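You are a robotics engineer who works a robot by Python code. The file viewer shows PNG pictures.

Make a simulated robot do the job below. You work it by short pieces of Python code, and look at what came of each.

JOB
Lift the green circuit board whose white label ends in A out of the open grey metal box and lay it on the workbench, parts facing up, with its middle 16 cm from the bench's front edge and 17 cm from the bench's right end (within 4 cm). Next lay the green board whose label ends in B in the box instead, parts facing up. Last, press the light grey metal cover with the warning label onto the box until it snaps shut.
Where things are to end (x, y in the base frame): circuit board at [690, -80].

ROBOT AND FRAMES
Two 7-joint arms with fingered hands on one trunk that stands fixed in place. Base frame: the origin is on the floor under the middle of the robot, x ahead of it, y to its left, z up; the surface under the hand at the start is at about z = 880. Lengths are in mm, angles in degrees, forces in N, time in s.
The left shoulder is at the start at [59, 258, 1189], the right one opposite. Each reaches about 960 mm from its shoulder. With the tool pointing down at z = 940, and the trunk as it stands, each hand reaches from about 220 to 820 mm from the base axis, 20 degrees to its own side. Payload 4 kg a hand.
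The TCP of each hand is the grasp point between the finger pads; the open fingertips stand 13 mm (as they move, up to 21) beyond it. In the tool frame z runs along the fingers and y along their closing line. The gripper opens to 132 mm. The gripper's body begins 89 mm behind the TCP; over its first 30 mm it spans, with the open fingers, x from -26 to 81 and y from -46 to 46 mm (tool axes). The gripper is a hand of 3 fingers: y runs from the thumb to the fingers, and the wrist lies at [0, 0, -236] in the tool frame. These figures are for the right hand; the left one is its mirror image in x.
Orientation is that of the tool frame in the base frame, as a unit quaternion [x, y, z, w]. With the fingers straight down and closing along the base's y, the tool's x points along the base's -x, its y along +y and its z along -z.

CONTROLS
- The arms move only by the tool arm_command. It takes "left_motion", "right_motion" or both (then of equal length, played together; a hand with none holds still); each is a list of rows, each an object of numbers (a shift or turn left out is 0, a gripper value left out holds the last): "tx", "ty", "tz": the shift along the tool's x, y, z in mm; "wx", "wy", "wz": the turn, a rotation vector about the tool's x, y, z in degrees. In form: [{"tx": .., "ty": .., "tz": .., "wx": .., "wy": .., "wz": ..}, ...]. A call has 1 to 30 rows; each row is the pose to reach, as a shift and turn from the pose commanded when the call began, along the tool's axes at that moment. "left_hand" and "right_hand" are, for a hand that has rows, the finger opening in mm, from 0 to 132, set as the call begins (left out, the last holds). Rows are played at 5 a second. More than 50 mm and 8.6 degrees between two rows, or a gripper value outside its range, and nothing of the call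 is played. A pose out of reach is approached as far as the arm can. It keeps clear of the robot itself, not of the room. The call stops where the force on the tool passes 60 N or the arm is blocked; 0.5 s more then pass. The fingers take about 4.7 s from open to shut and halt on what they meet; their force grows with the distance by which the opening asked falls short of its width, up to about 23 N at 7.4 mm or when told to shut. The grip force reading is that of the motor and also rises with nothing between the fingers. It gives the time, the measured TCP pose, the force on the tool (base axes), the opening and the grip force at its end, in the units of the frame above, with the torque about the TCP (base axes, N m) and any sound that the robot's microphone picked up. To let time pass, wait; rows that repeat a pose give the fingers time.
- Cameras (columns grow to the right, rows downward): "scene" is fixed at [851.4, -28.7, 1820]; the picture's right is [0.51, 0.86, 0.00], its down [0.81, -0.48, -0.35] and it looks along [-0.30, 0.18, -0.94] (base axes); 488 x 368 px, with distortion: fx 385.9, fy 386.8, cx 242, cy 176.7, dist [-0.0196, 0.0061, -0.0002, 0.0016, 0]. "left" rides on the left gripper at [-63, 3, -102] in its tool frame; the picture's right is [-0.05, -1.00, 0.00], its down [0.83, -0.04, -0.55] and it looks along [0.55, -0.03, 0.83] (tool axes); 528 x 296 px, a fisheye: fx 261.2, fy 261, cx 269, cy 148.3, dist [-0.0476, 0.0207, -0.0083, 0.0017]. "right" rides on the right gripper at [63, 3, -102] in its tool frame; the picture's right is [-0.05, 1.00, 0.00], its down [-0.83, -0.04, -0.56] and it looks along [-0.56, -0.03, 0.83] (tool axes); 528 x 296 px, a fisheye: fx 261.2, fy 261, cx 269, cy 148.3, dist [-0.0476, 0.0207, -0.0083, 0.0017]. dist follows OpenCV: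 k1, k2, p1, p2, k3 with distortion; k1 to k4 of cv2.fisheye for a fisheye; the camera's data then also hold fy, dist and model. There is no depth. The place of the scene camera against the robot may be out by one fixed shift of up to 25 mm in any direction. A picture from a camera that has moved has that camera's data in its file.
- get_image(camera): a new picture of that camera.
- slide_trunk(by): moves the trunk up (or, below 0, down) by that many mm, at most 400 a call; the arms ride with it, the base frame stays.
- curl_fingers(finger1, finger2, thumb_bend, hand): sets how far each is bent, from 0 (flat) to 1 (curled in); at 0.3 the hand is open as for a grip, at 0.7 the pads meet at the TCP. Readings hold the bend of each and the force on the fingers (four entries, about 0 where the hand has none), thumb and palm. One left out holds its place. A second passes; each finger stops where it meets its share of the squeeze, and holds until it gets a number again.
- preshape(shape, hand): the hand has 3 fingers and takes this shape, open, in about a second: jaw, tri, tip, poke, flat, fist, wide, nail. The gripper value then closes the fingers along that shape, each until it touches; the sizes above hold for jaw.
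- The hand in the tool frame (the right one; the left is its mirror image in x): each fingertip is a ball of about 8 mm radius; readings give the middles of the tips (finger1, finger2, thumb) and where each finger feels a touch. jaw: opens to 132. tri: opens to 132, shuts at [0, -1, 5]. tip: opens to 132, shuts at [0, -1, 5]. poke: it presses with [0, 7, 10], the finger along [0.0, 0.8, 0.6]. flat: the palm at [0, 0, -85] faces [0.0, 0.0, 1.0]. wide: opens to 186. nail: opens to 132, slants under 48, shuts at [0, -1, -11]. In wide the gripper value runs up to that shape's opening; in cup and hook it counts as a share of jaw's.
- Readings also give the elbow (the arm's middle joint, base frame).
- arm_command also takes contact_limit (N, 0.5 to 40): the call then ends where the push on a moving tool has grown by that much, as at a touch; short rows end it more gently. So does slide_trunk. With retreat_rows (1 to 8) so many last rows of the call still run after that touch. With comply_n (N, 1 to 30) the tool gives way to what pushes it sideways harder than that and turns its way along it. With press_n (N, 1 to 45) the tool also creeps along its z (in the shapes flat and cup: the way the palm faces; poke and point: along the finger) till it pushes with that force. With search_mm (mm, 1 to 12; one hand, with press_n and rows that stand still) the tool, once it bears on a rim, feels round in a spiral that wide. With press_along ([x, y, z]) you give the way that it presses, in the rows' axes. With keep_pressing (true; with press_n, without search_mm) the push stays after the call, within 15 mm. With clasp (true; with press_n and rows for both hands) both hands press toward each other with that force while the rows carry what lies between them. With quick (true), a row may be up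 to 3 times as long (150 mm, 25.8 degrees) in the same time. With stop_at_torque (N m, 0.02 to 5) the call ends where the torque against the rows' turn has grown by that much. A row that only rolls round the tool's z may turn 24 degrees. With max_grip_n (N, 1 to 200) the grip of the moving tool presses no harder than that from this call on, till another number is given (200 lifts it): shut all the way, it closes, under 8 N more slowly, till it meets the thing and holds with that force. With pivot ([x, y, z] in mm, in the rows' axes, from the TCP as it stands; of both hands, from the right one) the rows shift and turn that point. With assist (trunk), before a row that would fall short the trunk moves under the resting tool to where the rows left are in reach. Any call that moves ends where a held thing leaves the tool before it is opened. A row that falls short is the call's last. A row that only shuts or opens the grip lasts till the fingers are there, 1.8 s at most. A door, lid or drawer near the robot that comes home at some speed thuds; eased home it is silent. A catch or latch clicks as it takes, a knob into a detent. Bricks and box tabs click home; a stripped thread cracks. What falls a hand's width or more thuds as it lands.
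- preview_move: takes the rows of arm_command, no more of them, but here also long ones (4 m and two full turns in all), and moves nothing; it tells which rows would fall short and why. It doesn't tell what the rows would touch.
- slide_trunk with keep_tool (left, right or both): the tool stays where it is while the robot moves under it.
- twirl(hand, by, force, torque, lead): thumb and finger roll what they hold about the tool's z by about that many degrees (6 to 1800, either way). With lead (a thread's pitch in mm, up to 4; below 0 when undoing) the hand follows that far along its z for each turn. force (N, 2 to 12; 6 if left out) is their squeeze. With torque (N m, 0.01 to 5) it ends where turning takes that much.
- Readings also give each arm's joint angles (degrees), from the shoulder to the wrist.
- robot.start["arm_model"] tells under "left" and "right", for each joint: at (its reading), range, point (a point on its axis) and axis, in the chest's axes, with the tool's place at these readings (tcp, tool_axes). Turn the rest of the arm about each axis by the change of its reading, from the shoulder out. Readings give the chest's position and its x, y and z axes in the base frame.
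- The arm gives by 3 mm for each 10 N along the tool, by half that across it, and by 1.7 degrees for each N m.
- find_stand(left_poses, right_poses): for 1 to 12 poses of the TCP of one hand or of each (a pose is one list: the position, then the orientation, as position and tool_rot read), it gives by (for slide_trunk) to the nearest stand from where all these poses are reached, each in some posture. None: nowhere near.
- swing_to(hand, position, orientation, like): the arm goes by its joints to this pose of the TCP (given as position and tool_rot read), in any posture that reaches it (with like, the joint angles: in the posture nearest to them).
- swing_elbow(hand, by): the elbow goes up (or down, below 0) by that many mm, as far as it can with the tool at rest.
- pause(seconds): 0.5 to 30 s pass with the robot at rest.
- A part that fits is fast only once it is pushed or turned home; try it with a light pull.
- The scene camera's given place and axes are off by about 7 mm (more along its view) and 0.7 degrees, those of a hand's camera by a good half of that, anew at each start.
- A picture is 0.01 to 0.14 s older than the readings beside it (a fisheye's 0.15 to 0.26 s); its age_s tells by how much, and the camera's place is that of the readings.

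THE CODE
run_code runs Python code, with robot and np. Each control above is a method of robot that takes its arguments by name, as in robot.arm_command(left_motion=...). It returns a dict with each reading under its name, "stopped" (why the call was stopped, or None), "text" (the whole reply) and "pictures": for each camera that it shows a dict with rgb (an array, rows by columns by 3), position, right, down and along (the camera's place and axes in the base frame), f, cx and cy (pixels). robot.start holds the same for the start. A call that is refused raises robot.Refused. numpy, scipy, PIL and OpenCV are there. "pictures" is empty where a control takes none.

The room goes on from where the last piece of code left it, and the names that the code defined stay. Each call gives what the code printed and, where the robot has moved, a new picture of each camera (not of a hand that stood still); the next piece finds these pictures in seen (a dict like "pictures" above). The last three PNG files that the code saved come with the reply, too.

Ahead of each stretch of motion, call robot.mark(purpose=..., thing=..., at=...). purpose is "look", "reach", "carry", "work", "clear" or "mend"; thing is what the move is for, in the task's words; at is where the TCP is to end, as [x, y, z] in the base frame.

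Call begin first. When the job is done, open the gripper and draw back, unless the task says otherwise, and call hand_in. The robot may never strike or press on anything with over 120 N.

Request:
begin()

```text
The code runs in /workdir/runs/start0.
time: 0.0
left_position: [510.9, 439.8, 1192.0]
left_tool_rot: [0.0, 1.0, -0.002, -0.001]
left_ft_force: [0.2, 0.1, 0.0]
left_moment: [-0.01, 0.02, -0.01]
left_gripper_width: 132.0
left_grip_force: 0.1
left_shape: jaw
left_bend: [0.3, 0.3, 0.3]
left_finger forces: [0.0, 0.1, 0.1, 0.0, 0.0, 0.1]
left_fingertips: [[-12.0, 74.1, 5.1], [11.7, 74.0, 5.2], [-0.5, -74.4, 3.9]]
left_joint angles: [129.8, 68.0, -94.8, 82.3, -81.3, 115.4, -74.3]
left_elbow: [194.6, 561.6, 1270.3]
right_position: [562.5, -60.2, 1151.9]
right_tool_rot: [-0.001, 1.0, -0.001, -0.001]
right_ft_force: [-0.3, 0.3, -0.8]
right_moment: [-0.01, 0.01, 0.02]
right_gripper_width: 132.1
right_grip_force: 0.1
right_shape: jaw
right_bend: [0.3, 0.3, 0.3]
right_finger forces: [0.0, 0.1, 0.0, 0.0, 0.1, 0.0]
right_fingertips: [[12.3, 74.5, 5.6], [-12.2, 73.7, 4.9], [-0.3, -74.9, 3.9]]
right_joint angles: [103.1, 22.7, -65.8, 95.9, 97.4, -115.3, -14.2]
right_elbow: [378.2, -362.1, 1227.7]
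trunk travel left (down, up): [-223.0, 239.0]
chest position: [25.0, 1.2, 1193.7]
chest axes: [[0.9886, -0.0004, -0.1507], [0.0002, 1.0, -0.0015], [0.1507, 0.0015, 0.9886]]
at 0 s; pictures: scene, right, left
```

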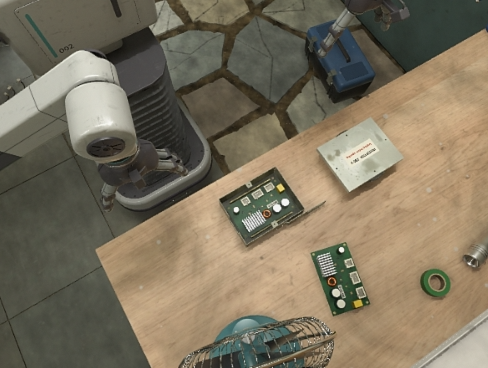

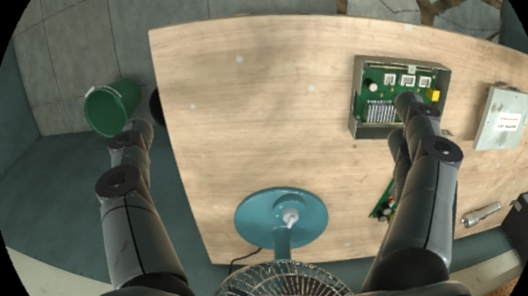

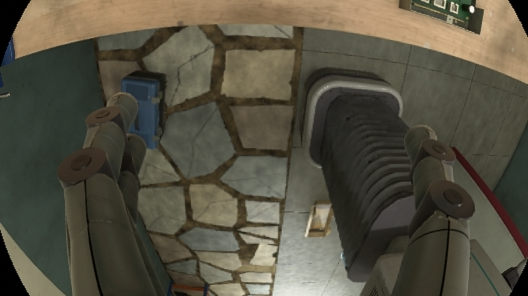

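```python
import cv2, numpy as np, os
from PIL import Image
print(os.getcwd(), os.listdir('.'))
st=robot.start
print(st.keys())
for k,p in st['pictures'].items():
    print(k,{a:(b if a!='rgb' else b.shape) for a,b in p.items()})
print(st['arm_model'])
def save(img,name,box=None,s=3):
    if box: img=img[box[1]:box[3],box[0]:box[2]]
    Image.fromarray(cv2.resize(img,None,fx=s,fy=s,interpolation=cv2.INTER_CUBIC)).save(name)
save(st['pictures']['scene']['rgb'],'a.png',None,3)
save(st['pictures']['scene']['rgb'],'b.png',(205,105,415,330),6)
save(st['pictures']['right']['rgb'],'c.png',(330,30,528,240),6)
```

```text
/workdir/runs/start0 ['now.json', '.link', '.new', '.mark', '.shown', 'printed.txt', 'pics']
dict_keys(['stopped', 'text', 'time', 'left_position', 'left_tool_rot', 'left_ft_force', 'left_moment', 'left_gripper_width', 'left_grip_force', 'left_shape', 'left_bend', 'left_finger forces', 'left_fingertips', 'left_joint angles', 'left_elbow', 'right_position', 'right_tool_rot', 'right_ft_force', 'right_moment', 'right_gripper_width', 'right_grip_force', 'right_shape', 'right_bend', 'right_finger forces', 'right_fingertips', 'right_joint angles', 'right_elbow', 'trunk travel left (down, up)', 'chest position', 'chest axes', 'pictures', 'arm_model'])
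scene {'position': array([ 851.4,  -28.7, 1820. ]), 'right': array([0.5094, 0.8605, 0.    ]), 'down': array([ 0.8059, -0.477 , -0.3506]), 'along': array([-0.3017,  0.1786, -0.9365]), 'f': 385.9, 'cx': 242.0, 'cy': 176.7, 'fy': 386.8, 'dist': array([-0.0196,  0.0061, -0.0002,  0.0016,  0.    ]), 'model': 'radial', 'age_s': 0.046, 'rgb': (368, 488, 3)}
right {'position': array([ 500.8,  -55.4, 1254.8]), 'right': array([ 5.330e-02,  9.986e-01, -7.000e-04]), 'down': array([ 0.8304, -0.044 ,  0.5555]), 'along': array([ 0.5546, -0.0303, -0.8316]), 'f': 261.2, 'cx': 269.0, 'cy': 148.3, 'fy': 261.0, 'dist': array([-0.0476,  0.0207, -0.0083,  0.0017]), 'model': 'fisheye', 'age_s': 0.218, 'rgb': (296, 528, 3)}
left {'position': array([ 576.1,  443.3, 1295.5]), 'right': array([ 5.160e-02, -9.987e-01,  3.000e-04]), 'down': array([-0.8298, -0.0427,  0.5564]), 'along': array([-0.5556, -0.0289, -0.8309]), 'f': 261.2, 'cx': 269.0, 'cy': 148.3, 'fy': 261.0, 'dist': array([-0.0476,  0.0207, -0.0083,  0.0017]), 'model': 'fisheye', 'age_s': 0.209, 'rgb': (296, 528, 3)}
{'left': {'at': [129.8, 68.0, -94.84, 82.27, -81.25, 115.4, -74.26], 'range': [[-66.0, 170.0], [-23.0, 147.0], [-147.0, 147.0], [2.0, 144.0], [-164.0, 164.0], [-115.0, 115.0], [-172.0, 172.0]], 'point': [[34.8, 182.8, 0.6], [34.8, 256.4, 0.7], [64.0, 350.8, 25.5], [156.1, 559.4, 99.8], [256.4, 560.6, 171.5], [439.8, 435.7, 309.7], [448.2, 435.8, 255.4]], 'axis': [[0.0002, -1.0, -0.0015], [-0.6434, -0.0013, 0.7655], [-0.2866, -0.9269, -0.2425], [0.5812, 0.033, -0.8131], [-0.7932, 0.2458, -0.5571], [0.2678, 0.9625, 0.0434], [-0.1538, -0.0018, 0.9881]], 'slides': [False, False, False, False, False, False, False], 'tcp': [476.1, 436.1, 76.2], 'tool_axes': [[-0.9881, 0.0, -0.1538], [-0.0002, 1.0, 0.0018], [0.1538, 0.0018, -0.9881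]]}, 'right': {'at': [103.07, 22.72, -65.76, 95.93, 97.4, -115.26, -14.21], 'range': [[-66.0, 170.0], [-23.0, 147.0], [-147.0, 147.0], [2.0, 144.0], [-164.0, 164.0], [-115.0, 115.0], [-172.0, 172.0]], 'point': [[34.9, -186.5, 0.1], [34.9, -260.0, 0.0], [126.4, -299.4, 21.5], [347.6, -364.7, 87.1], [394.9, -269.7, 149.8], [496.2, -64.0, 275.4], [504.7, -63.9, 221.0]], 'axis': [[0.0002, -1.0, -0.0015], [0.2303, 0.0015, -0.9731], [0.8977, -0.3863, 0.2119], [-0.3642, -0.3801, 0.8502], [0.1539, 0.8758, 0.4575], [0.9578, -0.246, 0.1488], [0.154, 0.0019, -0.9881]], 'slides': [False, False, False, False, False, False, False], 'tcp': [532.6, -63.5, 41.8], 'tool_axes': [[-0.9881, 0.0006, -0.154], [0.0003, 1.0, 0.0019], [0.154, 0.0019, -0.9881]]}}
at 0 s; pictures: a.png, b.png, c.png
```

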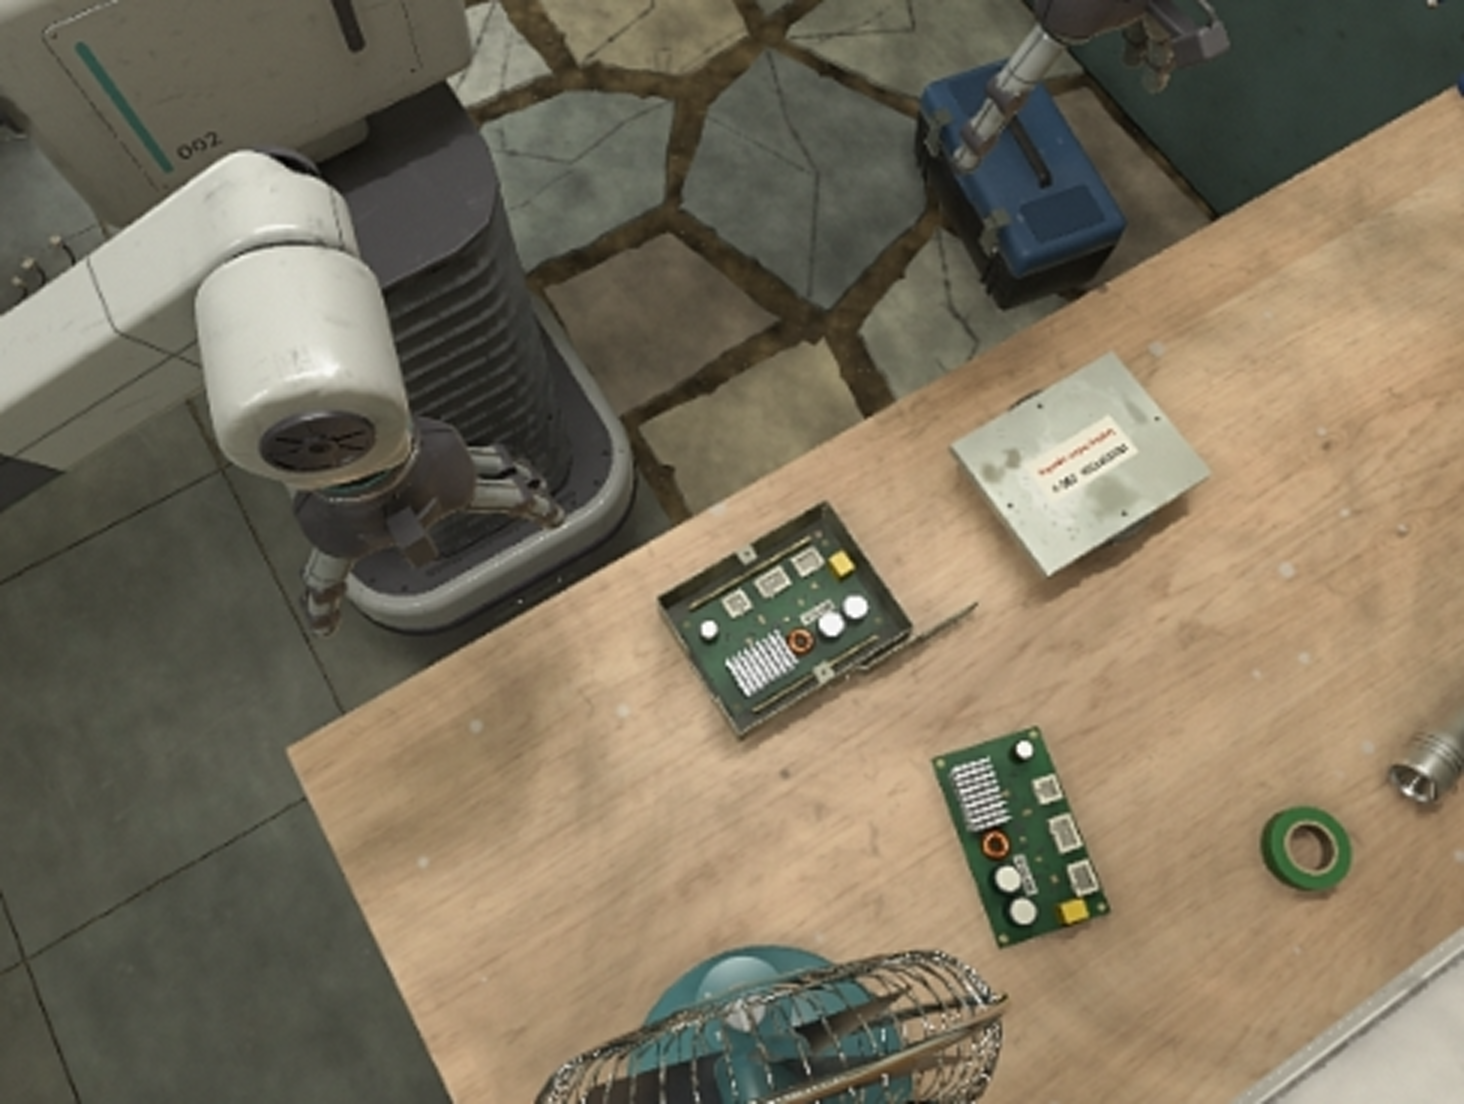

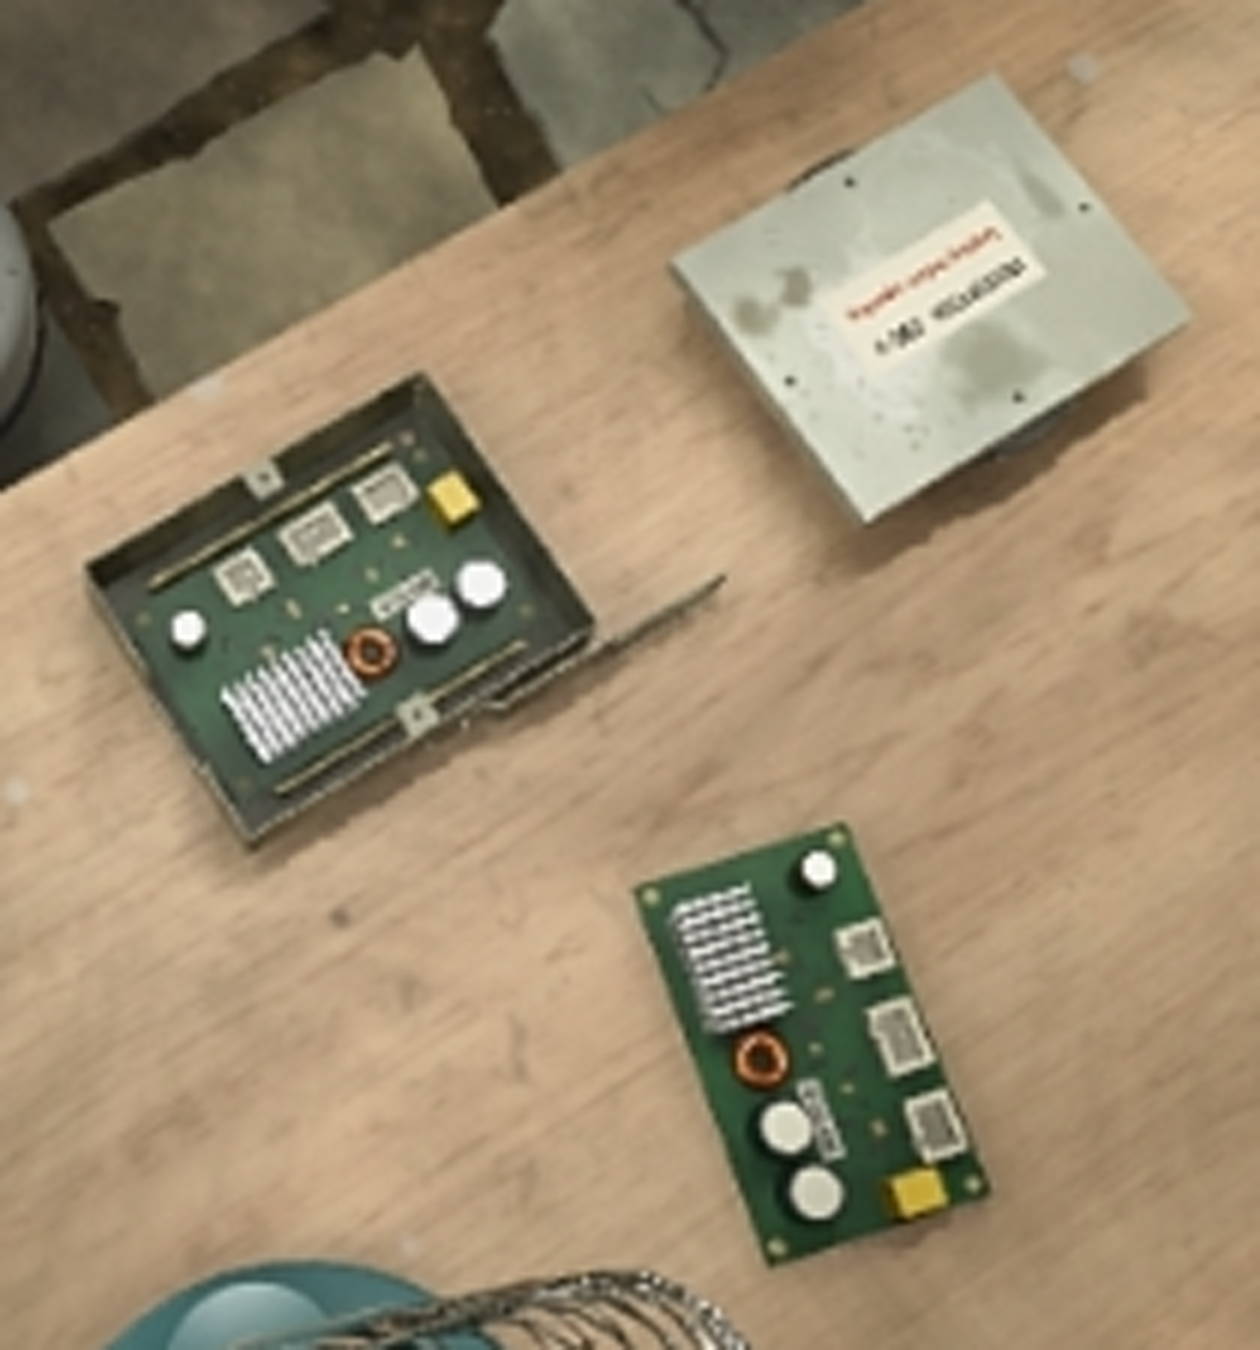

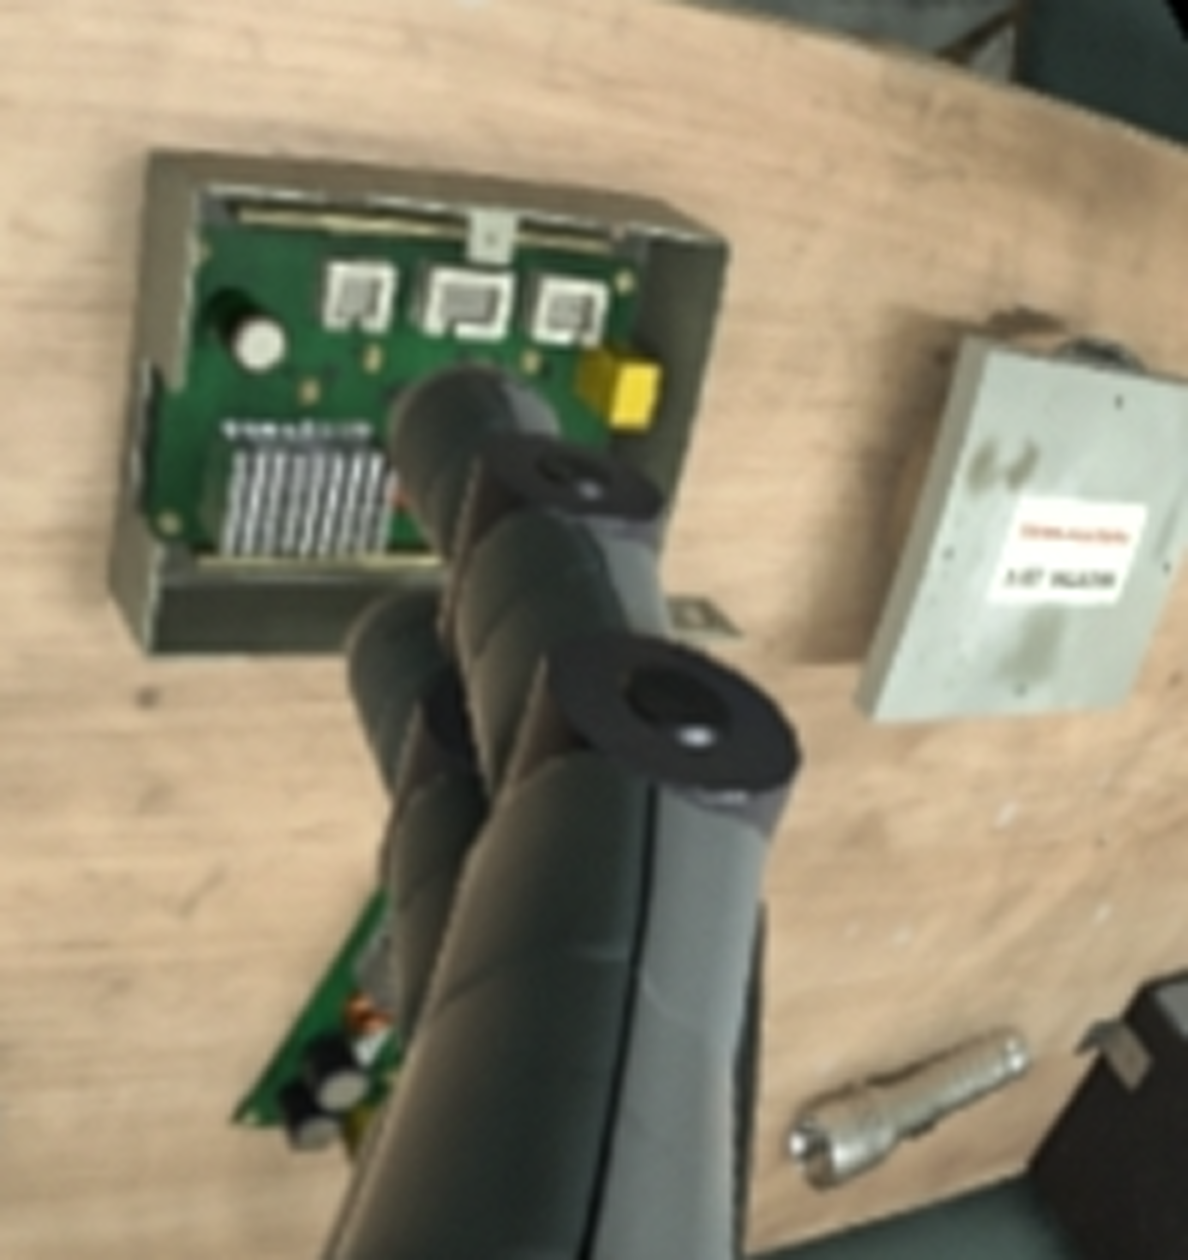

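```python
from scipy.spatial.transform import Rotation as Rot
from scipy.optimize import least_squares
np.set_printoptions(precision=1,suppress=True,linewidth=150)
def KD(p): return np.array([[p['f'],0,p['cx']],[0,p.get('fy',p['f']),p['cy']],[0,0,1.]]), np.array(p['dist'],float)
def RC(p): return np.array([p['right'],p['down'],p['along']],float).T
def ray(p,uv):
    K,D=KD(p); a=np.array(uv,float).reshape(-1,1,2)
    n=cv2.fisheye.undistortPoints(a,K,D) if p['model']=='fisheye' else cv2.undistortPoints(a,K,D)
    n=n.reshape(-1,2); d=np.c_[n,np.ones(len(n))]@RC(p).T
    d/=np.linalg.norm(d,axis=1)[:,None]
    return d[0] if np.ndim(uv)==1 else d
def onz(p,uv,z):
    d=ray(p,uv); o=np.array(p['position'],float)
    t=(z-o[2])/d[...,2]
    return o+d*(t[...,None] if d.ndim>1 else t)
def proj(p,X):
    K,D=KD(p); X=np.array(X,float); one=X.ndim==1
    c=(X.reshape(-1,3)-p['position'])@RC(p)
    if p['model']=='fisheye':
        r=np.hypot(c[:,0],c[:,1]); th=np.arctan2(r,c[:,2]); td=th*(1+D[0]*th**2+D[1]*th**4+D[2]*th**6+D[3]*th**8)
        s=td/np.maximum(r,1e-9); uv=np.c_[K[0,0]*c[:,0]*s+K[0,2],K[1,1]*c[:,1]*s+K[1,2]]
    else:
        uv=cv2.projectPoints(c.reshape(-1,1,3),np.zeros(3),np.zeros(3),K,D)[0].reshape(-1,2)
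    return uv[0] if one else uv
def tri(obs):
    A=np.zeros((3,3));b=np.zeros(3)
    for p,uv in obs:
        d=ray(p,uv);M=np.eye(3)-np.outer(d,d);A+=M;b+=M@p['position']
    X=np.linalg.solve(A,b)
    return X,[round(float(np.linalg.norm(proj(p,X)-uv)),1) for p,uv in obs]
def U(x,y,box,s): return np.array([box[0]+(x+.5)/s-.5,box[1]+(y+.5)/s-.5])
S0=st['pictures']['scene'];R0=st['pictures']['right'];L0=st['pictures']['left']
bs=(205,105);br=(330,30)
pairs={'box near right top':((85,568),(198,188)),'box near left top':((424,372),(728,243)),'box far right top':((250,838),(148,653)),
'small cap':((187,629),(260,343)),'yellow':((455,495),(636,394)),'tab near':((263,477),(491,237)),'cover nr':((669,263),(983,345)),'cover fr':((865,522),(874,720)),
'cover hole n':((850,182),(1119,402)),'cover hole r':((790,381),(949,553)),'cover hole f':((1018,397),(1021,690)),'cover hole l':((1084,207),(1167,567)),
'conn1':((243,577),(360,297)),'conn2':((316,535),(468,303)),'conn3':((384,493),(570,311)),'spot':((340,916),(148,696)),'B corner':((772,1266),(234,1119)),'Bcap1':((786,1126),(343,1087)),
'A hole':((406,438),(624,281)),'A hole2':((243,782),(167,523))}
for k,(a,b) in pairs.items():
    print(k,*tri([(S0,U(*a,bs,6)),(R0,U(*b,br,6))]))
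print('corner',*tri([(S0,U(287,749,(0,0),3)),(R0,np.array([148.5,30.5]))]))
save(R0['rgb'],'a.png',None,3); save(L0['rgb'],'b.png',None,3)
```

```text
box near right top [585.5  63.7 929. ] [0.2, 0.3]
box near left top [586.1 223.4 929.3] [1.4, 1.9]
box far right top [711.5  65.8 921.7] [0.1, 0.2]
small cap [626.1  87.1 919.5] [0.0, 0.0]
yellow [634.9 208.3 919.2] [1.2, 1.6]
tab near [591.1 142.7 932.4] [0.8, 1.2]
cover nr [601.5 333.7 939.1] [2.1, 2.5]
cover fr [734.  337.1 939. ] [1.8, 1.9]
cover hole n [611.8 418.5 942.2] [2.6, 2.8]
cover hole r [670.5 345.3 940.4] [2.2, 2.5]
cover hole f [724.4 420.6 940. ] [2.6, 2.6]
cover hole l [672.4 495.3 941.2] [3.3, 3.1]
conn1 [616.5 118.8 909.2] [0.3, 0.4]
conn2 [616.7 153.4 907.7] [0.7, 1.1]
conn3 [616.3 186.6 909.1] [0.9, 1.3]
spot [751.2  83.6 882.4] [0.5, 0.6]
B corner [948.7 153.7 882.1] [1.6, 1.5]
Bcap1 [908.2 182.  906.9] [1.8, 1.8]
A hole [603.7 203.8 913. ] [2.2, 3.1]
A hole2 [686.9  76.9 895.6] [0.2, 0.3]
corner [ 525.4 -253.9  861.7] [2.1, 2.9]
at 0 s; pictures: a.png, b.png
```

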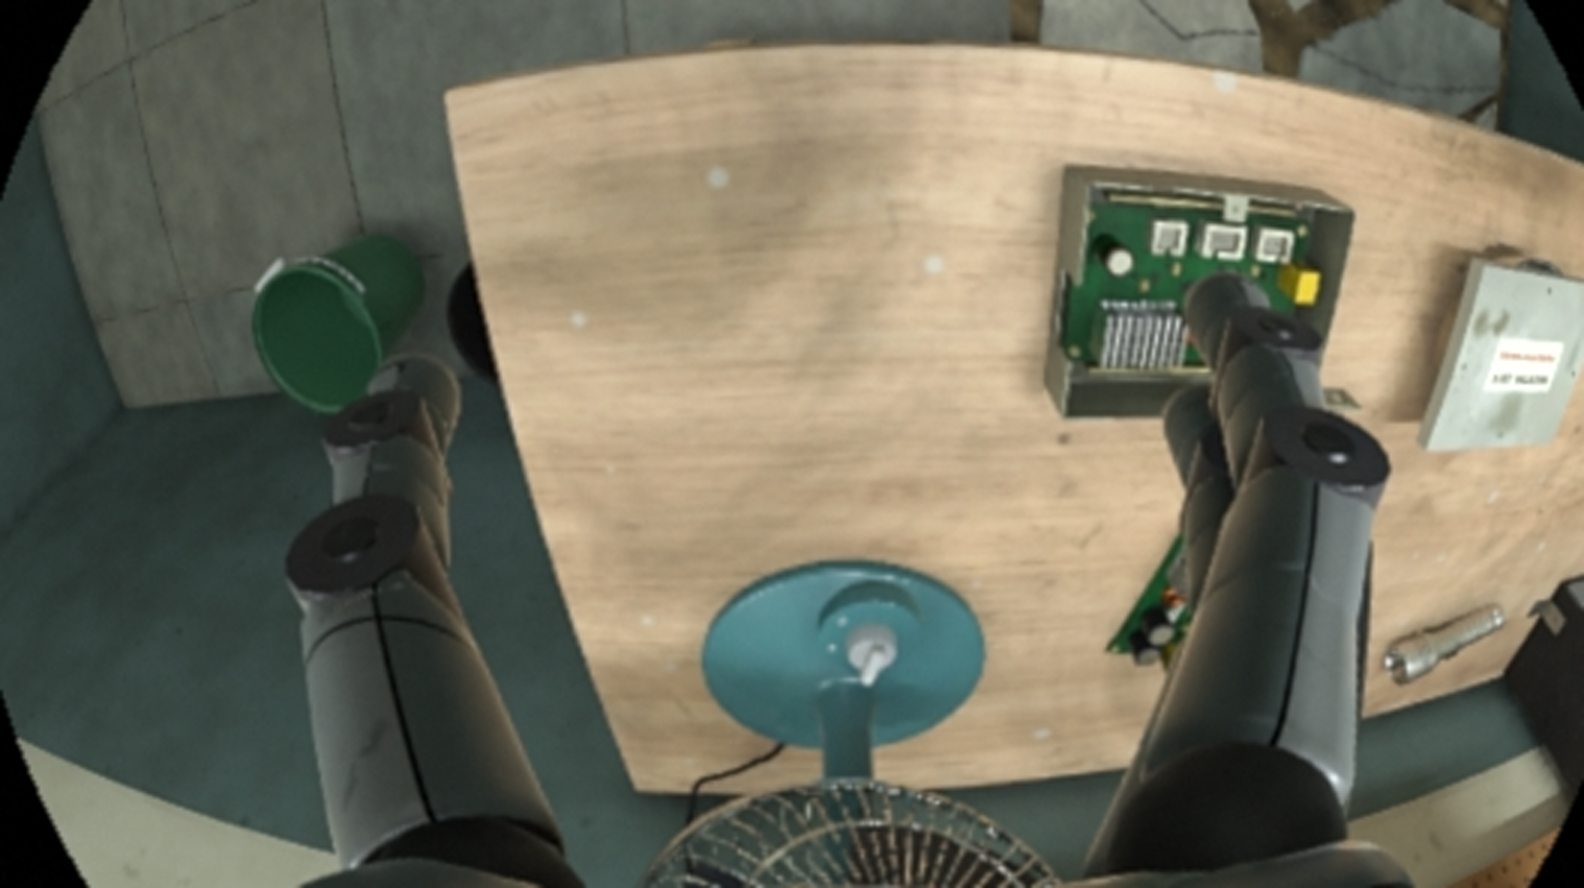

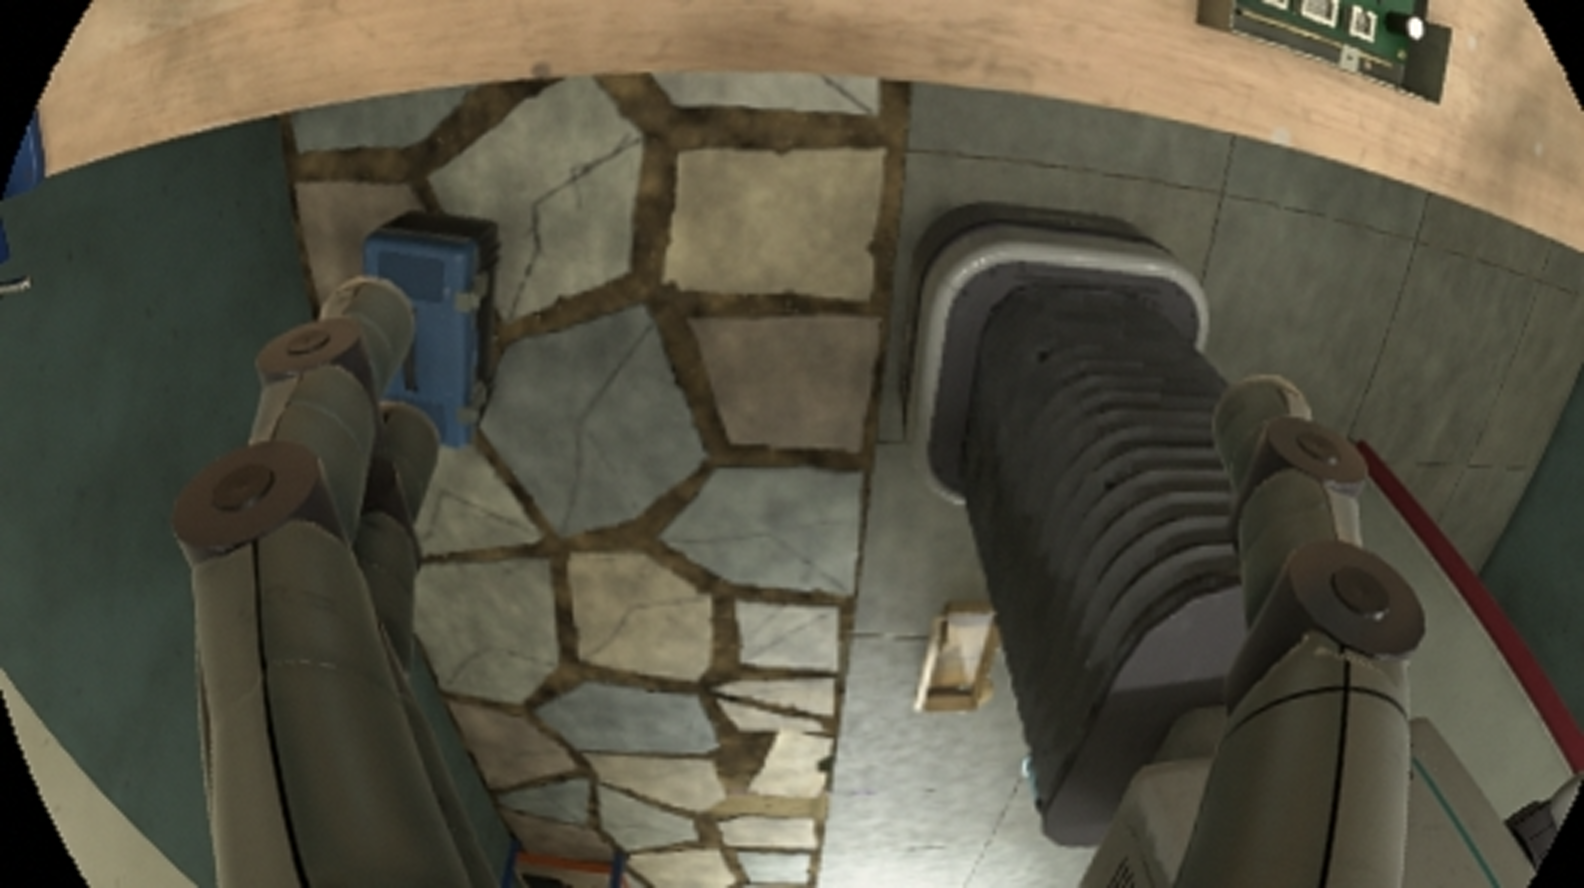

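```python
for n,uv,z in [('B c1',(633,888),884),('B c2',(845,822),884),('B c3',(992,1192),884),('B c4',(772,1266),884),
 ('B hs1',(672,905),908),('B hs2',(748,884),908),('B hs3',(793,1008),908),('B hs4',(712,1034),908),('Bcoil',(761,1059),897),('Bcap1',(786,1126),908),('Bcap2',(816,1192),908),('Bsc',(818,869),905),('By',(919,1192),905),
 ('A hs1',(222,692),922),('A hs2',(328,630),922),('A hs3',(367,700),922),('A hs4',(263,765),922),('Acoil',(371,652),910),('Acap1',(433,620),922),('Acap2',(481,584),922),
 ('rail1',(150,586),905),('rail1b',(393,447),905),('rail2',(277,794),905),('rail2b',(527,643),905),
 ('cov1',(669,263),938),('cov2',(991,72),938),('cov3',(1193,316),938),('cov4',(865,522),938),
 ('box1',(85,568),925),('box2',(424,372),925),('box3',(596,628),925),('box4',(250,838),925),('plate',(725,577),925),('plate',(495,710),925),('plate',(725,577),885)]:
    print(n,onz(S0,U(*uv,bs,6),z))
def ortho(p,z,xr,yr,s=3):
    xs=np.arange(xr[1],xr[0],-1/s);ys=np.arange(yr[1],yr[0],-1/s)
    Y,X=np.meshgrid(ys,xs)
    uv=proj(p,np.c_[X.ravel(),Y.ravel(),np.full(X.size,z)]).astype(np.float32)
    im=cv2.remap(p['rgb'],uv[:,0].reshape(X.shape),uv[:,1].reshape(X.shape),cv2.INTER_CUBIC)
    im=np.ascontiguousarray(im)
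    step=10 if s>=5 else 50
    for x in range(int(np.ceil(xr[0]/step))*step,int(xr[1]),step):
        r=int((xr[1]-x)*s);cv2.line(im,(0,r),(12,r),(255,0,0),1);cv2.putText(im,str(x),(14,r+4),0,0.4,(255,0,0),1)
    for y in range(int(np.ceil(yr[0]/step))*step,int(yr[1]),step):
        c=int((yr[1]-y)*s);cv2.line(im,(c,0),(c,12),(255,0,0),1);cv2.putText(im,str(y),(c-12,26),0,0.4,(255,0,0),1)
    return im
Image.fromarray(ortho(S0,882,(500,1100),(-300,600),1.6)).save('a.png')
def Rdown(yaw,tilt=0,tdir=0):
    R=Rot.from_euler('z',yaw,degrees=True)*Rot.from_quat([0,1,0,0])
    ax=np.array([np.sin(np.radians(tdir)),-np.cos(np.radians(tdir)),0])
    return Rot.from_rotvec(ax*np.radians(tilt))*R
for h in ['left','right']:
  for pos in [(850,185,900),(672,105,915),(715,-118,900),(668,420,925),(648,144,920)]:
    out=[]
    for yaw in [0,90,-90,180]:
        r=robot.find_stand(**{h+'_poses':[list(pos)+list(Rdown(yaw).as_quat())]})
        out.append((yaw,r.get('by')))
    print(h,pos,out)
print(r['text'])
```

```text
B c1 [801.5 191.8 884. ]
B c2 [823.4 280.9 884. ]
B c3 [968.9 245.3 884. ]
B c4 [947.5 156.8 884. ]
B hs1 [816.1 195.5 908. ]
B hs2 [824.5 225.8 908. ]
B hs3 [872.4 213.3 908. ]
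B hs4 [864.5 180.9 908. ]
Bcoil [882.1 194.3 897. ]
Bcap1 [906.8 185.6 908. ]
Bcap2 [932.  181.4 908. ]
Bsc [833.7 253.8 905. ]
By [952.2 215.5 905. ]
A hs1 [656.1  85.7 922. ]
A hs2 [655.9 135.3 922. ]
A hs3 [688.2 133.6 922. ]
A hs4 [689.6  84.7 922. ]
Acoil [670.  147.7 910. ]
Acap1 [673.8 173.8 922. ]
Acap2 [671.  198.6 922. ]
rail1 [598.9  85.1 905. ]
rail1b [598.3 203.6 905. ]
rail2 [699.4  85.6 905. ]
rail2b [698.2 205.4 905. ]
cov1 [596.9 337.9 938. ]
cov2 [593.  509.2 938. ]
cov3 [727.6 511.7 938. ]
cov4 [731.  341.1 938. ]
box1 [584.5  63.8 925. ]
box2 [582.2 227.2 925. ]
box3 [710.4 227.5 925. ]
box4 [712.1  65.2 925. ]
plate [719.3 284.1 925. ]
plate [718.  174.5 925. ]
plate [713.4 298.1 885. ]
left (850, 185, 900) [(0, None), (90, None), (-90, None), (180, None)]
left (672, 105, 915) [(0, -200.0), (90, -200.0), (-90, -200.0), (180, -200.0)]
left (715, -118, 900) [(0, None), (90, None), (-90, None), (180, None)]
left (668, 420, 925) [(0, -200.0), (90, -200.0), (-90, -200.0), (180, -200.0)]
left (648, 144, 920) [(0, -100.0), (90, -100.0), (-90, -100.0), (180, -100.0)]
right (850, 185, 900) [(0, None), (90, None), (-90, None), (180, None)]
right (672, 105, 915) [(0, -200.0), (90, -200.0), (-90, -200.0), (180, -200.0)]
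right (715, -118, 900) [(0, -200.0), (90, -200.0), (-90, -200.0), (180, -200.0)]
right (668, 420, 925) [(0, None), (90, None), (-90, None), (180, None)]
right (648, 144, 920) [(0, -200.0), (90, -200.0), (-90, -200.0), (180, -200.0)]
by: -200.0
at 0 s; pictures: scene, a.png
```

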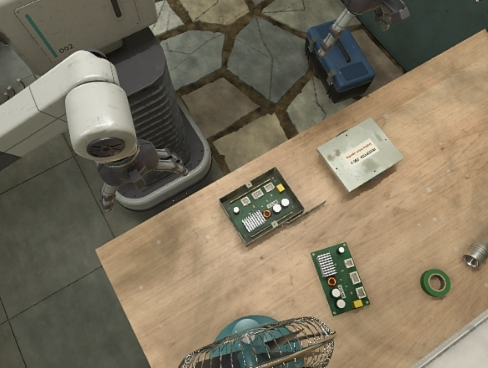

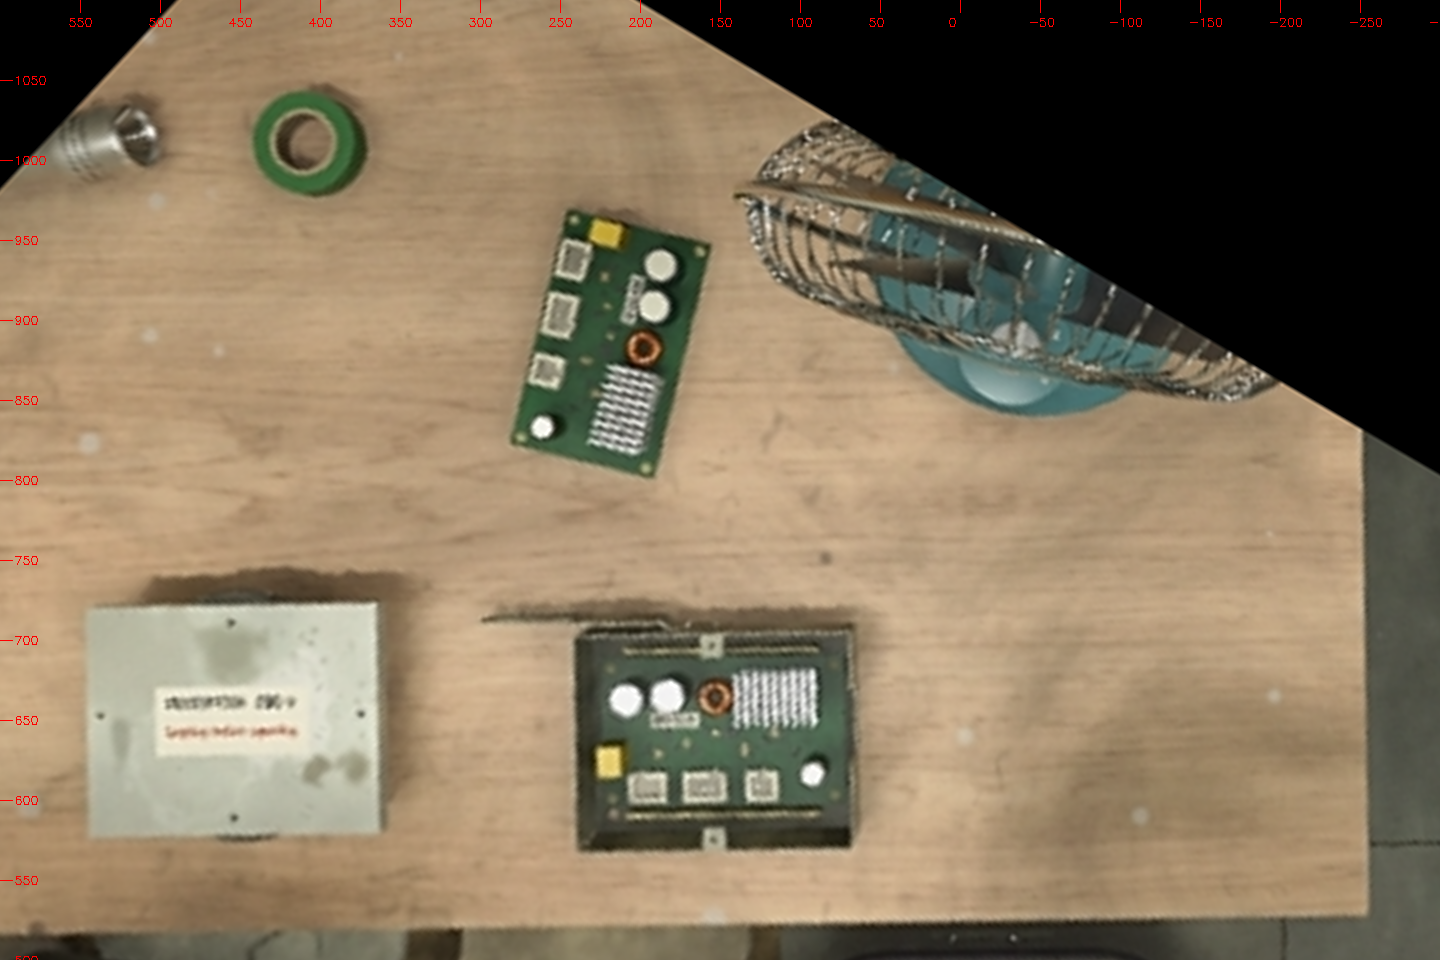

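```python
AM=st['arm_model']
def fk(h,q,chest=None,full=False):
    m=AM[h];R=np.eye(3);t=np.zeros(3);pts=[]
    for i in range(7):
        p=np.array(m['point'][i]);a=np.array(m['axis'][i]);a=a/np.linalg.norm(a)
        pts.append(R@p+t)
        Ri=Rot.from_rotvec(a*np.radians(q[i]-m['at'][i])).as_matrix()
        t=R@(p-Ri@p)+t;R=R@Ri
    P=R@np.array(m['tcp'])+t;Rt=R@np.array(m['tool_axes']).T
    ch=chest or st;C=np.array(ch['chest axes']).T;c=np.array(ch['chest position'])
    if full: return np.array(pts)@C.T+c
    return C@P+c,C@Rt
print(fk('left',st['left_joint angles']),fk('right',st['right_joint angles']))
def ik(h,pos,R,q0,chest=None,marg=3):
    rg=np.array(AM[h]['range']);lo=rg[:,0]+marg;hi=rg[:,1]-marg;q0=np.clip(q0,lo+.01,hi-.01)
    def f(q):
        P,Rt=fk(h,q,chest);return np.r_[P-pos,(Rot.from_matrix(Rt)*R.inv()).as_rotvec()*300,(q-q0)*0.005]
    s=least_squares(f,q0,bounds=(lo,hi));return s.x,np.linalg.norm(s.fun[:6])
def rel(P0,R0_,P,R):
    t=R0_.inv().apply(np.array(P,float)-P0);w=np.degrees((R0_.inv()*R).as_rotvec())
    return dict(tx=float(t[0]),ty=float(t[1]),tz=float(t[2]),wx=float(w[0]),wy=float(w[1]),wz=float(w[2]))
def pose(r,h): return np.array(r[h+'_position'],float),Rot.from_quat(r[h+'_tool_rot'])
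for h,pos,R in [('right',(672,112,913),Rdown(90)),('right',(714,-113,897),Rdown(90))]+[('left',(846,203,898),Rdown(-13.5,t,-13.5)) for t in (10,15,20,25,30)]+[('left',(672,112,913),Rdown(90,20,90)),('left',(663,425,930),Rdown(90)),('left',(648,145,920),Rdown(90))]:
    print(h,pos,*ik(h,np.array(pos),R,np.array(st[h+'_joint angles'])))
    print('   ',robot.preview_move(**{h+'_motion':[rel(*pose(st,h),pos,R)]})['text'])
for t in (4,8,12,16,20,25):
    print(t,robot.find_stand(left_poses=[[846,203,898]+list(Rdown(-13.5,t,-13.5).as_quat())])['text'])
```

```text
(array([ 507.3,  437.2, 1196.8]), array([[-1.,  0.,  0.],
       [ 0.,  1.,  0.],
       [-0.,  0., -1.]])) (array([ 557.9,  -62.6, 1154.9]), array([[-1.,  0.,  0.],
       [ 0.,  1., -0.],
       [-0., -0., -1.]]))
right (672, 112, 913) [  93.3  -16.5  -87.4   37.4   83.8  -88.6 -126.1] 0.004290613288597467
    every row is in reach
right fingertips at the last pose, as now bent (base frame): [[597.0, 99.0, 910.0], [597.0, 123.0, 910.0], [746.0, 111.0, 911.0]]
right (714, -113, 897) [  90.5   16.   -85.3   63.8   82.1  -88.8 -132.5] 0.0013035200659328003
    every row is in reach
right fingertips at the last pose, as now bent (base frame): [[639.0, -126.0, 894.0], [639.0, -102.0, 894.0], [788.0, -114.0, 895.0]]
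left (846, 203, 898) [  95.6    3.3 -144.     5.   -33.3   70.2 -104.5] 27.605282992595352
    left hand would fall short: row 1 (row 1: joint 4 at its end (1 is at the shoulder); short by 54.0 mm and 2.0 degrees; the last pose is in reach with the trunk moved by -50.0 mm; with assist the robot looks for a place from which the rows are in reach)
left fingertips at the last pose, as now bent (base frame): [[875.0, 272.0, 898.0], [853.0, 277.0, 894.0], [829.0, 130.0, 897.0]]
left (846, 203, 898) [  95.1    3.6 -144.     5.   -32.    66.7 -105.2] 12.22215412462002
    left hand would fall short: row 1 (row 1: joint 4 at its end (1 is at the shoulder); short by 24.0 mm and 1.0 degrees; the last pose is in reach with the trunk moved by -150.0 mm; with assist the robot looks for a place from which the rows are in reach)
left fingertips at the last pose, as now bent (base frame): [[876.0, 272.0, 899.0], [853.0, 277.0, 893.0], [829.0, 130.0, 897.0]]
left (846, 203, 898) [  93.1    7.9  -95.7   10.6  -80.5   64.  -102. ] 0.0062536955283184065
    every row is in reach
left fingertips at the last pose, as now bent (base frame): [[876.0, 272.0, 901.0], [854.0, 277.0, 892.0], [830.0, 130.0, 897.0]]
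left (846, 203, 898) [ 93.4  17.2 -95.2  27.8 -84.9  57.6 -93.3] 0.0017250045685066606
    every row is in reach
left fingertips at the last pose, as now bent (base frame): [[876.0, 272.0, 902.0], [855.0, 277.0, 892.0], [830.0, 130.0, 897.0]]
left (846, 203, 898) [ 93.1  22.5 -95.1  37.4 -88.3  51.8 -88.1] 0.0010525343010090468
    every row is in reach
left fingertips at the last pose, as now bent (base frame): [[876.0, 272.0, 903.0], [855.0, 277.0, 891.0], [830.0, 129.0, 897.0]]
left (672, 112, 913) [ 100.9    9.  -103.2   47.4  -95.2   94.6   37.9] 0.0007450015974978217
    every row is in reach
left fingertips at the last pose, as now bent (base frame): [[598.0, 125.0, 915.0], [598.0, 102.0, 906.0], [747.0, 113.0, 912.0]]
left (663, 425, 930) [ 103.2   50.6 -102.9   57.9  -82.5   83.9    6.5] 0.0005133742954992991
    every row is in reach
left fingertips at the last pose, as now bent (base frame): [[589.0, 437.0, 928.0], [589.0, 413.0, 928.0], [738.0, 425.0, 930.0]]
left (648, 145, 920) [ 101.7   28.7 -101.    66.2  -83.5   82.6   36.8] 0.0007544708219931153
    every row is in reach
left fingertips at the last pose, as now bent (base frame): [[574.0, 157.0, 917.0], [574.0, 133.0, 917.0], [723.0, 145.0, 918.0]]
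4 by: None
8 by: -200.0
12 by: -200.0
16 by: -200.0
20 by: -200.0
25 by: -200.0
at 0 s; pictures: scene
```

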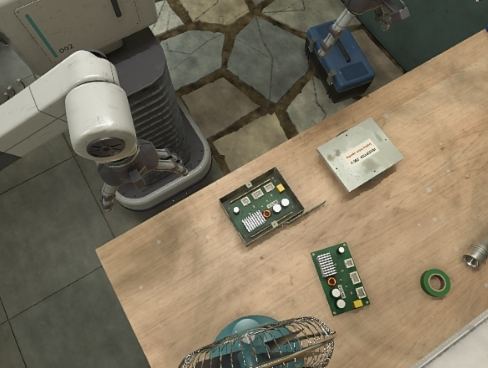

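```python
for x,t,z in [(846,0,898),(846,5,898),(846,8,898),(846,12,898),(846,8,980),(846,12,980),(800,0,898),(820,0,898),(870,0,898),(900,0,898)]:
    print(x,t,z,robot.preview_move(left_motion=[rel(*pose(st,'left'),(x,203,z),Rdown(-13.5,t,-13.5))])['text'].split('\n')[0])
q=lambda p,R:list(p)+list(R.as_quat())
print(robot.find_stand(left_poses=[q((846,203,898),Rdown(-13.5,10,-13.5)),q((830,203,990),Rdown(-13.5,10,-13.5)),q((672,112,990),Rdown(90,10,90)),q((672,112,910),Rdown(90,10,90)),q((663,425,1000),Rdown(90)),q((648,145,1000),Rdown(90))],right_poses=[q((672,112,1000),Rdown(90)),q((672,112,910),Rdown(90)),q((714,-113,897),Rdown(90))])['text'])
print(robot.find_stand(right_poses=[q((562,-60,1000),Rdown(0))])['text'])
print(robot.find_stand(right_poses=[q((562,-60,1150),Rdown(0))])['text'])
```

```text
846 0 898 left hand would fall short: row 1 (row 1: joint 4 at its end (1 is at the shoulder); short by 105.0 mm and 2.0 degrees; the last pose is in reach with the trunk moved by -150.0 mm; with assist the robot looks for a place from which the rows are in reach)
846 5 898 left hand would fall short: row 1 (row 1: joint 4 at its end (1 is at the shoulder); short by 81.0 mm and 2.0 degrees; the last pose is in reach with the trunk moved by -100.0 mm; with assist the robot looks for a place from which the rows are in reach)
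846 8 898 left hand would fall short: row 1 (row 1: joint 4 at its end (1 is at the shoulder); short by 65.0 mm and 2.0 degrees; the last pose is in reach with the trunk moved by -100.0 mm; with assist the robot looks for a place from which the rows are in reach)
846 12 898 left hand would fall short: row 1 (row 1: joint 4 at its end (1 is at the shoulder); short by 42.0 mm and 1.0 degrees; the last pose is in reach with the trunk moved by -50.0 mm; with assist the robot looks for a place from which the rows are in reach)
846 8 980 left hand would fall short: row 1 (row 1: joint 4 at its end (1 is at the shoulder); short by 62.0 mm and 2.0 degrees; the last pose is in reach with the trunk moved by -100.0 mm; with assist the robot looks for a place from which the rows are in reach)
846 12 980 left hand would fall short: row 1 (row 1: joint 4 at its end (1 is at the shoulder); short by 38.0 mm and 1.0 degrees; the last pose is in reach with the trunk moved by -50.0 mm; with assist the robot looks for a place from which the rows are in reach)
800 0 898 left hand would fall short: row 1 (row 1: joint 4 at its end (1 is at the shoulder); short by 42.0 mm and 1.0 degrees; the last pose is in reach with the trunk moved by -50.0 mm; with assist the robot looks for a place from which the rows are in reach)
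820 0 898 left hand would fall short: row 1 (row 1: joint 4 at its end (1 is at the shoulder); short by 71.0 mm and 2.0 degrees; the last pose is in reach with the trunk moved by -100.0 mm; with assist the robot looks for a place from which the rows are in reach)
870 0 898 left hand would fall short: row 1 (row 1: joint 4 at its end (1 is at the shoulder); short by 138.0 mm and 3.0 degrees; no clear posture reaches the last pose from here; with assist the robot looks for a place from which the rows are in reach)
900 0 898 left hand would fall short: row 1 (row 1: joint 4 at its end (1 is at the shoulder); short by 174.0 mm and 5.0 degrees; no clear posture reaches the last pose from here; with assist the robot looks for a place from which the rows are in reach)
by: None
by: 0.0
by: 0.0
at 0 s; pictures: scene
```

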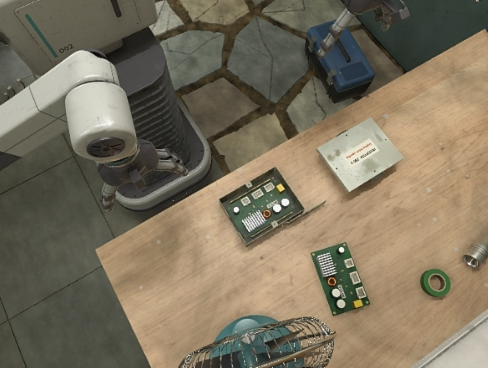

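```python
from scipy.spatial.transform import Slerp
from math import comb
cur=dict(st)
def upd(r):
    cur.update({k:v for k,v in r.items() if k!='pictures'});return r
def rows_to(h,P,R=None,via=(),v=40,w=7.5,rspan=(0,1),n=None,frm=None):
    P0,Q0=frm or pose(cur,h);R=Q0 if R is None else R
    C=np.array([P0]+[np.array(x,float) for x in via]+[np.array(P,float)]);k=len(C)-1
    u=np.linspace(0,1,400);B=sum(comb(k,i)*((1-u)**(k-i)*u**i)[:,None]*C[i] for i in range(k+1))
    ang=np.degrees((Q0.inv()*R).magnitude());fr=np.clip((u-rspan[0])/(rspan[1]-rspan[0]),0,1)
    cost=np.r_[0,np.cumsum(np.maximum(np.linalg.norm(np.diff(B,axis=0),axis=1)/v,np.diff(fr)*ang/w)+1e-9)]
    n=n or max(2,int(np.ceil(cost[-1]+2)))
    sp=np.minimum(1,np.minimum(np.arange(1,n+1),np.arange(n,0,-1))/3.);s=np.cumsum(sp)/sp.sum()*cost[-1]
    sl=Slerp([0,1],Rot.concatenate([Q0,R]));out=[]
    for x in s:
        uu=np.interp(x,cost,u);p=np.array([np.interp(uu,u,B[:,j]) for j in range(3)])
        out.append(rel(P0,Q0,p,sl(float(np.interp(uu,u,fr)))))
    return out
def show(r,h):
    print('t',r.get('time'),'stopped',r['stopped'])
    for k in ['position','ft_force','moment','gripper_width','grip_force','finger forces','fingertips','joint angles']: print('  ',k,r.get(h+'_'+k))
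    Rm=Rot.from_quat(r[h+'_tool_rot']);print('   rpy',np.round((Rm*Rot.from_quat([0,1,0,0]).inv()).as_euler('zyx',degrees=True),2).tolist())
    for k in r:
        if k not in st and k not in('pictures',): print('   *',k,r[k])
def go(h,P,R=None,via=(),hand=None,v=40,w=7.5,rspan=(0,1),n=None,check=True,**kw):
    rows=rows_to(h,P,R,via,v,w,rspan,n)
    if check:
        t=robot.preview_move(**{h+'_motion':rows})['text']
        if 'every row is in reach' not in t: raise Exception(t)
    a={h+'_motion':rows}
    if hand is not None:a[h+'_hand']=hand
    r=upd(robot.arm_command(**a,**kw));show(r,h);return r
robot.mark(purpose='reach',thing='green circuit board A in the box',at=[672,112,912])
r=go('right',(668,105,1030),Rdown(90),hand=70)
print(r['text'])
```

```text
t 3.4 stopped None
   position [669.9, 105.3, 1030.4]
   ft_force [0.0, -0.1, -0.2]
   moment [0.02, 0.01, 0.02]
   gripper_width 70.1
   grip_force 0.1
   finger forces [0.0, 0.0, 0.0, 0.0, 0.0, 0.1]
   fingertips [[12.4, 43.2, 5.0], [-12.1, 42.7, 4.8], [0.0, -44.0, 4.2]]
   joint angles [104.6, -11.7, -85.0, 45.4, 91.5, -96.4, -122.4]
   rpy [89.84, -0.16, 0.16]
   * right joints allow a turn about the tool's z of [290.0, -40.0]
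time: 3.4
left_position: [510.7, 439.6, 1192.3]
left_tool_rot: [0.0, 1.0, -0.002, -0.001]
left_ft_force: [0.7, -0.1, -0.3]
left_moment: [-0.01, -0.01, -0.01]
left_gripper_width: 132.0
left_grip_force: 0.1
left_shape: jaw
left_bend: [0.3, 0.3, 0.3]
left_finger forces: [0.0, 0.0, 0.1, 0.0, 0.0, 0.1]
left_fingertips: [[-12.0, 74.1, 5.1], [11.7, 74.0, 5.2], [-0.5, -74.4, 3.9]]
left_joint angles: [129.9, 67.9, -94.7, 82.3, -81.2, 115.6, -74.1]
left_elbow: [194.6, 561.6, 1270.3]
right_position: [669.9, 105.3, 1030.4]
right_tool_rot: [-0.706, 0.708, 0.0, 0.002]
right_ft_force: [0.0, -0.1, -0.2]
right_moment: [0.02, 0.01, 0.02]
right_gripper_width: 70.1
right_grip_force: 0.1
right_shape: jaw
right_bend: [0.49, 0.49, 0.49]
right_finger forces: [0.0, 0.0, 0.0, 0.0, 0.0, 0.1]
right_fingertips: [[12.4, 43.2, 5.0], [-12.1, 42.7, 4.8], [0.0, -44.0, 4.2]]
right_joint angles: [104.6, -11.7, -85.0, 45.4, 91.5, -96.4, -122.4]
right_elbow: [383.0, -158.6, 1224.3]
right joints allow a turn about the tool's z of: [290.0, -40.0]
trunk travel left (down, up): [-223.0, 239.0]
chest position: [25.5, 2.8, 1194.6]
chest axes: [[0.9884, -0.0003, -0.1518], [0.0, 1.0, -0.0022], [0.1518, 0.0022, 0.9884]]
at 3 s; pictures: scene, right
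```

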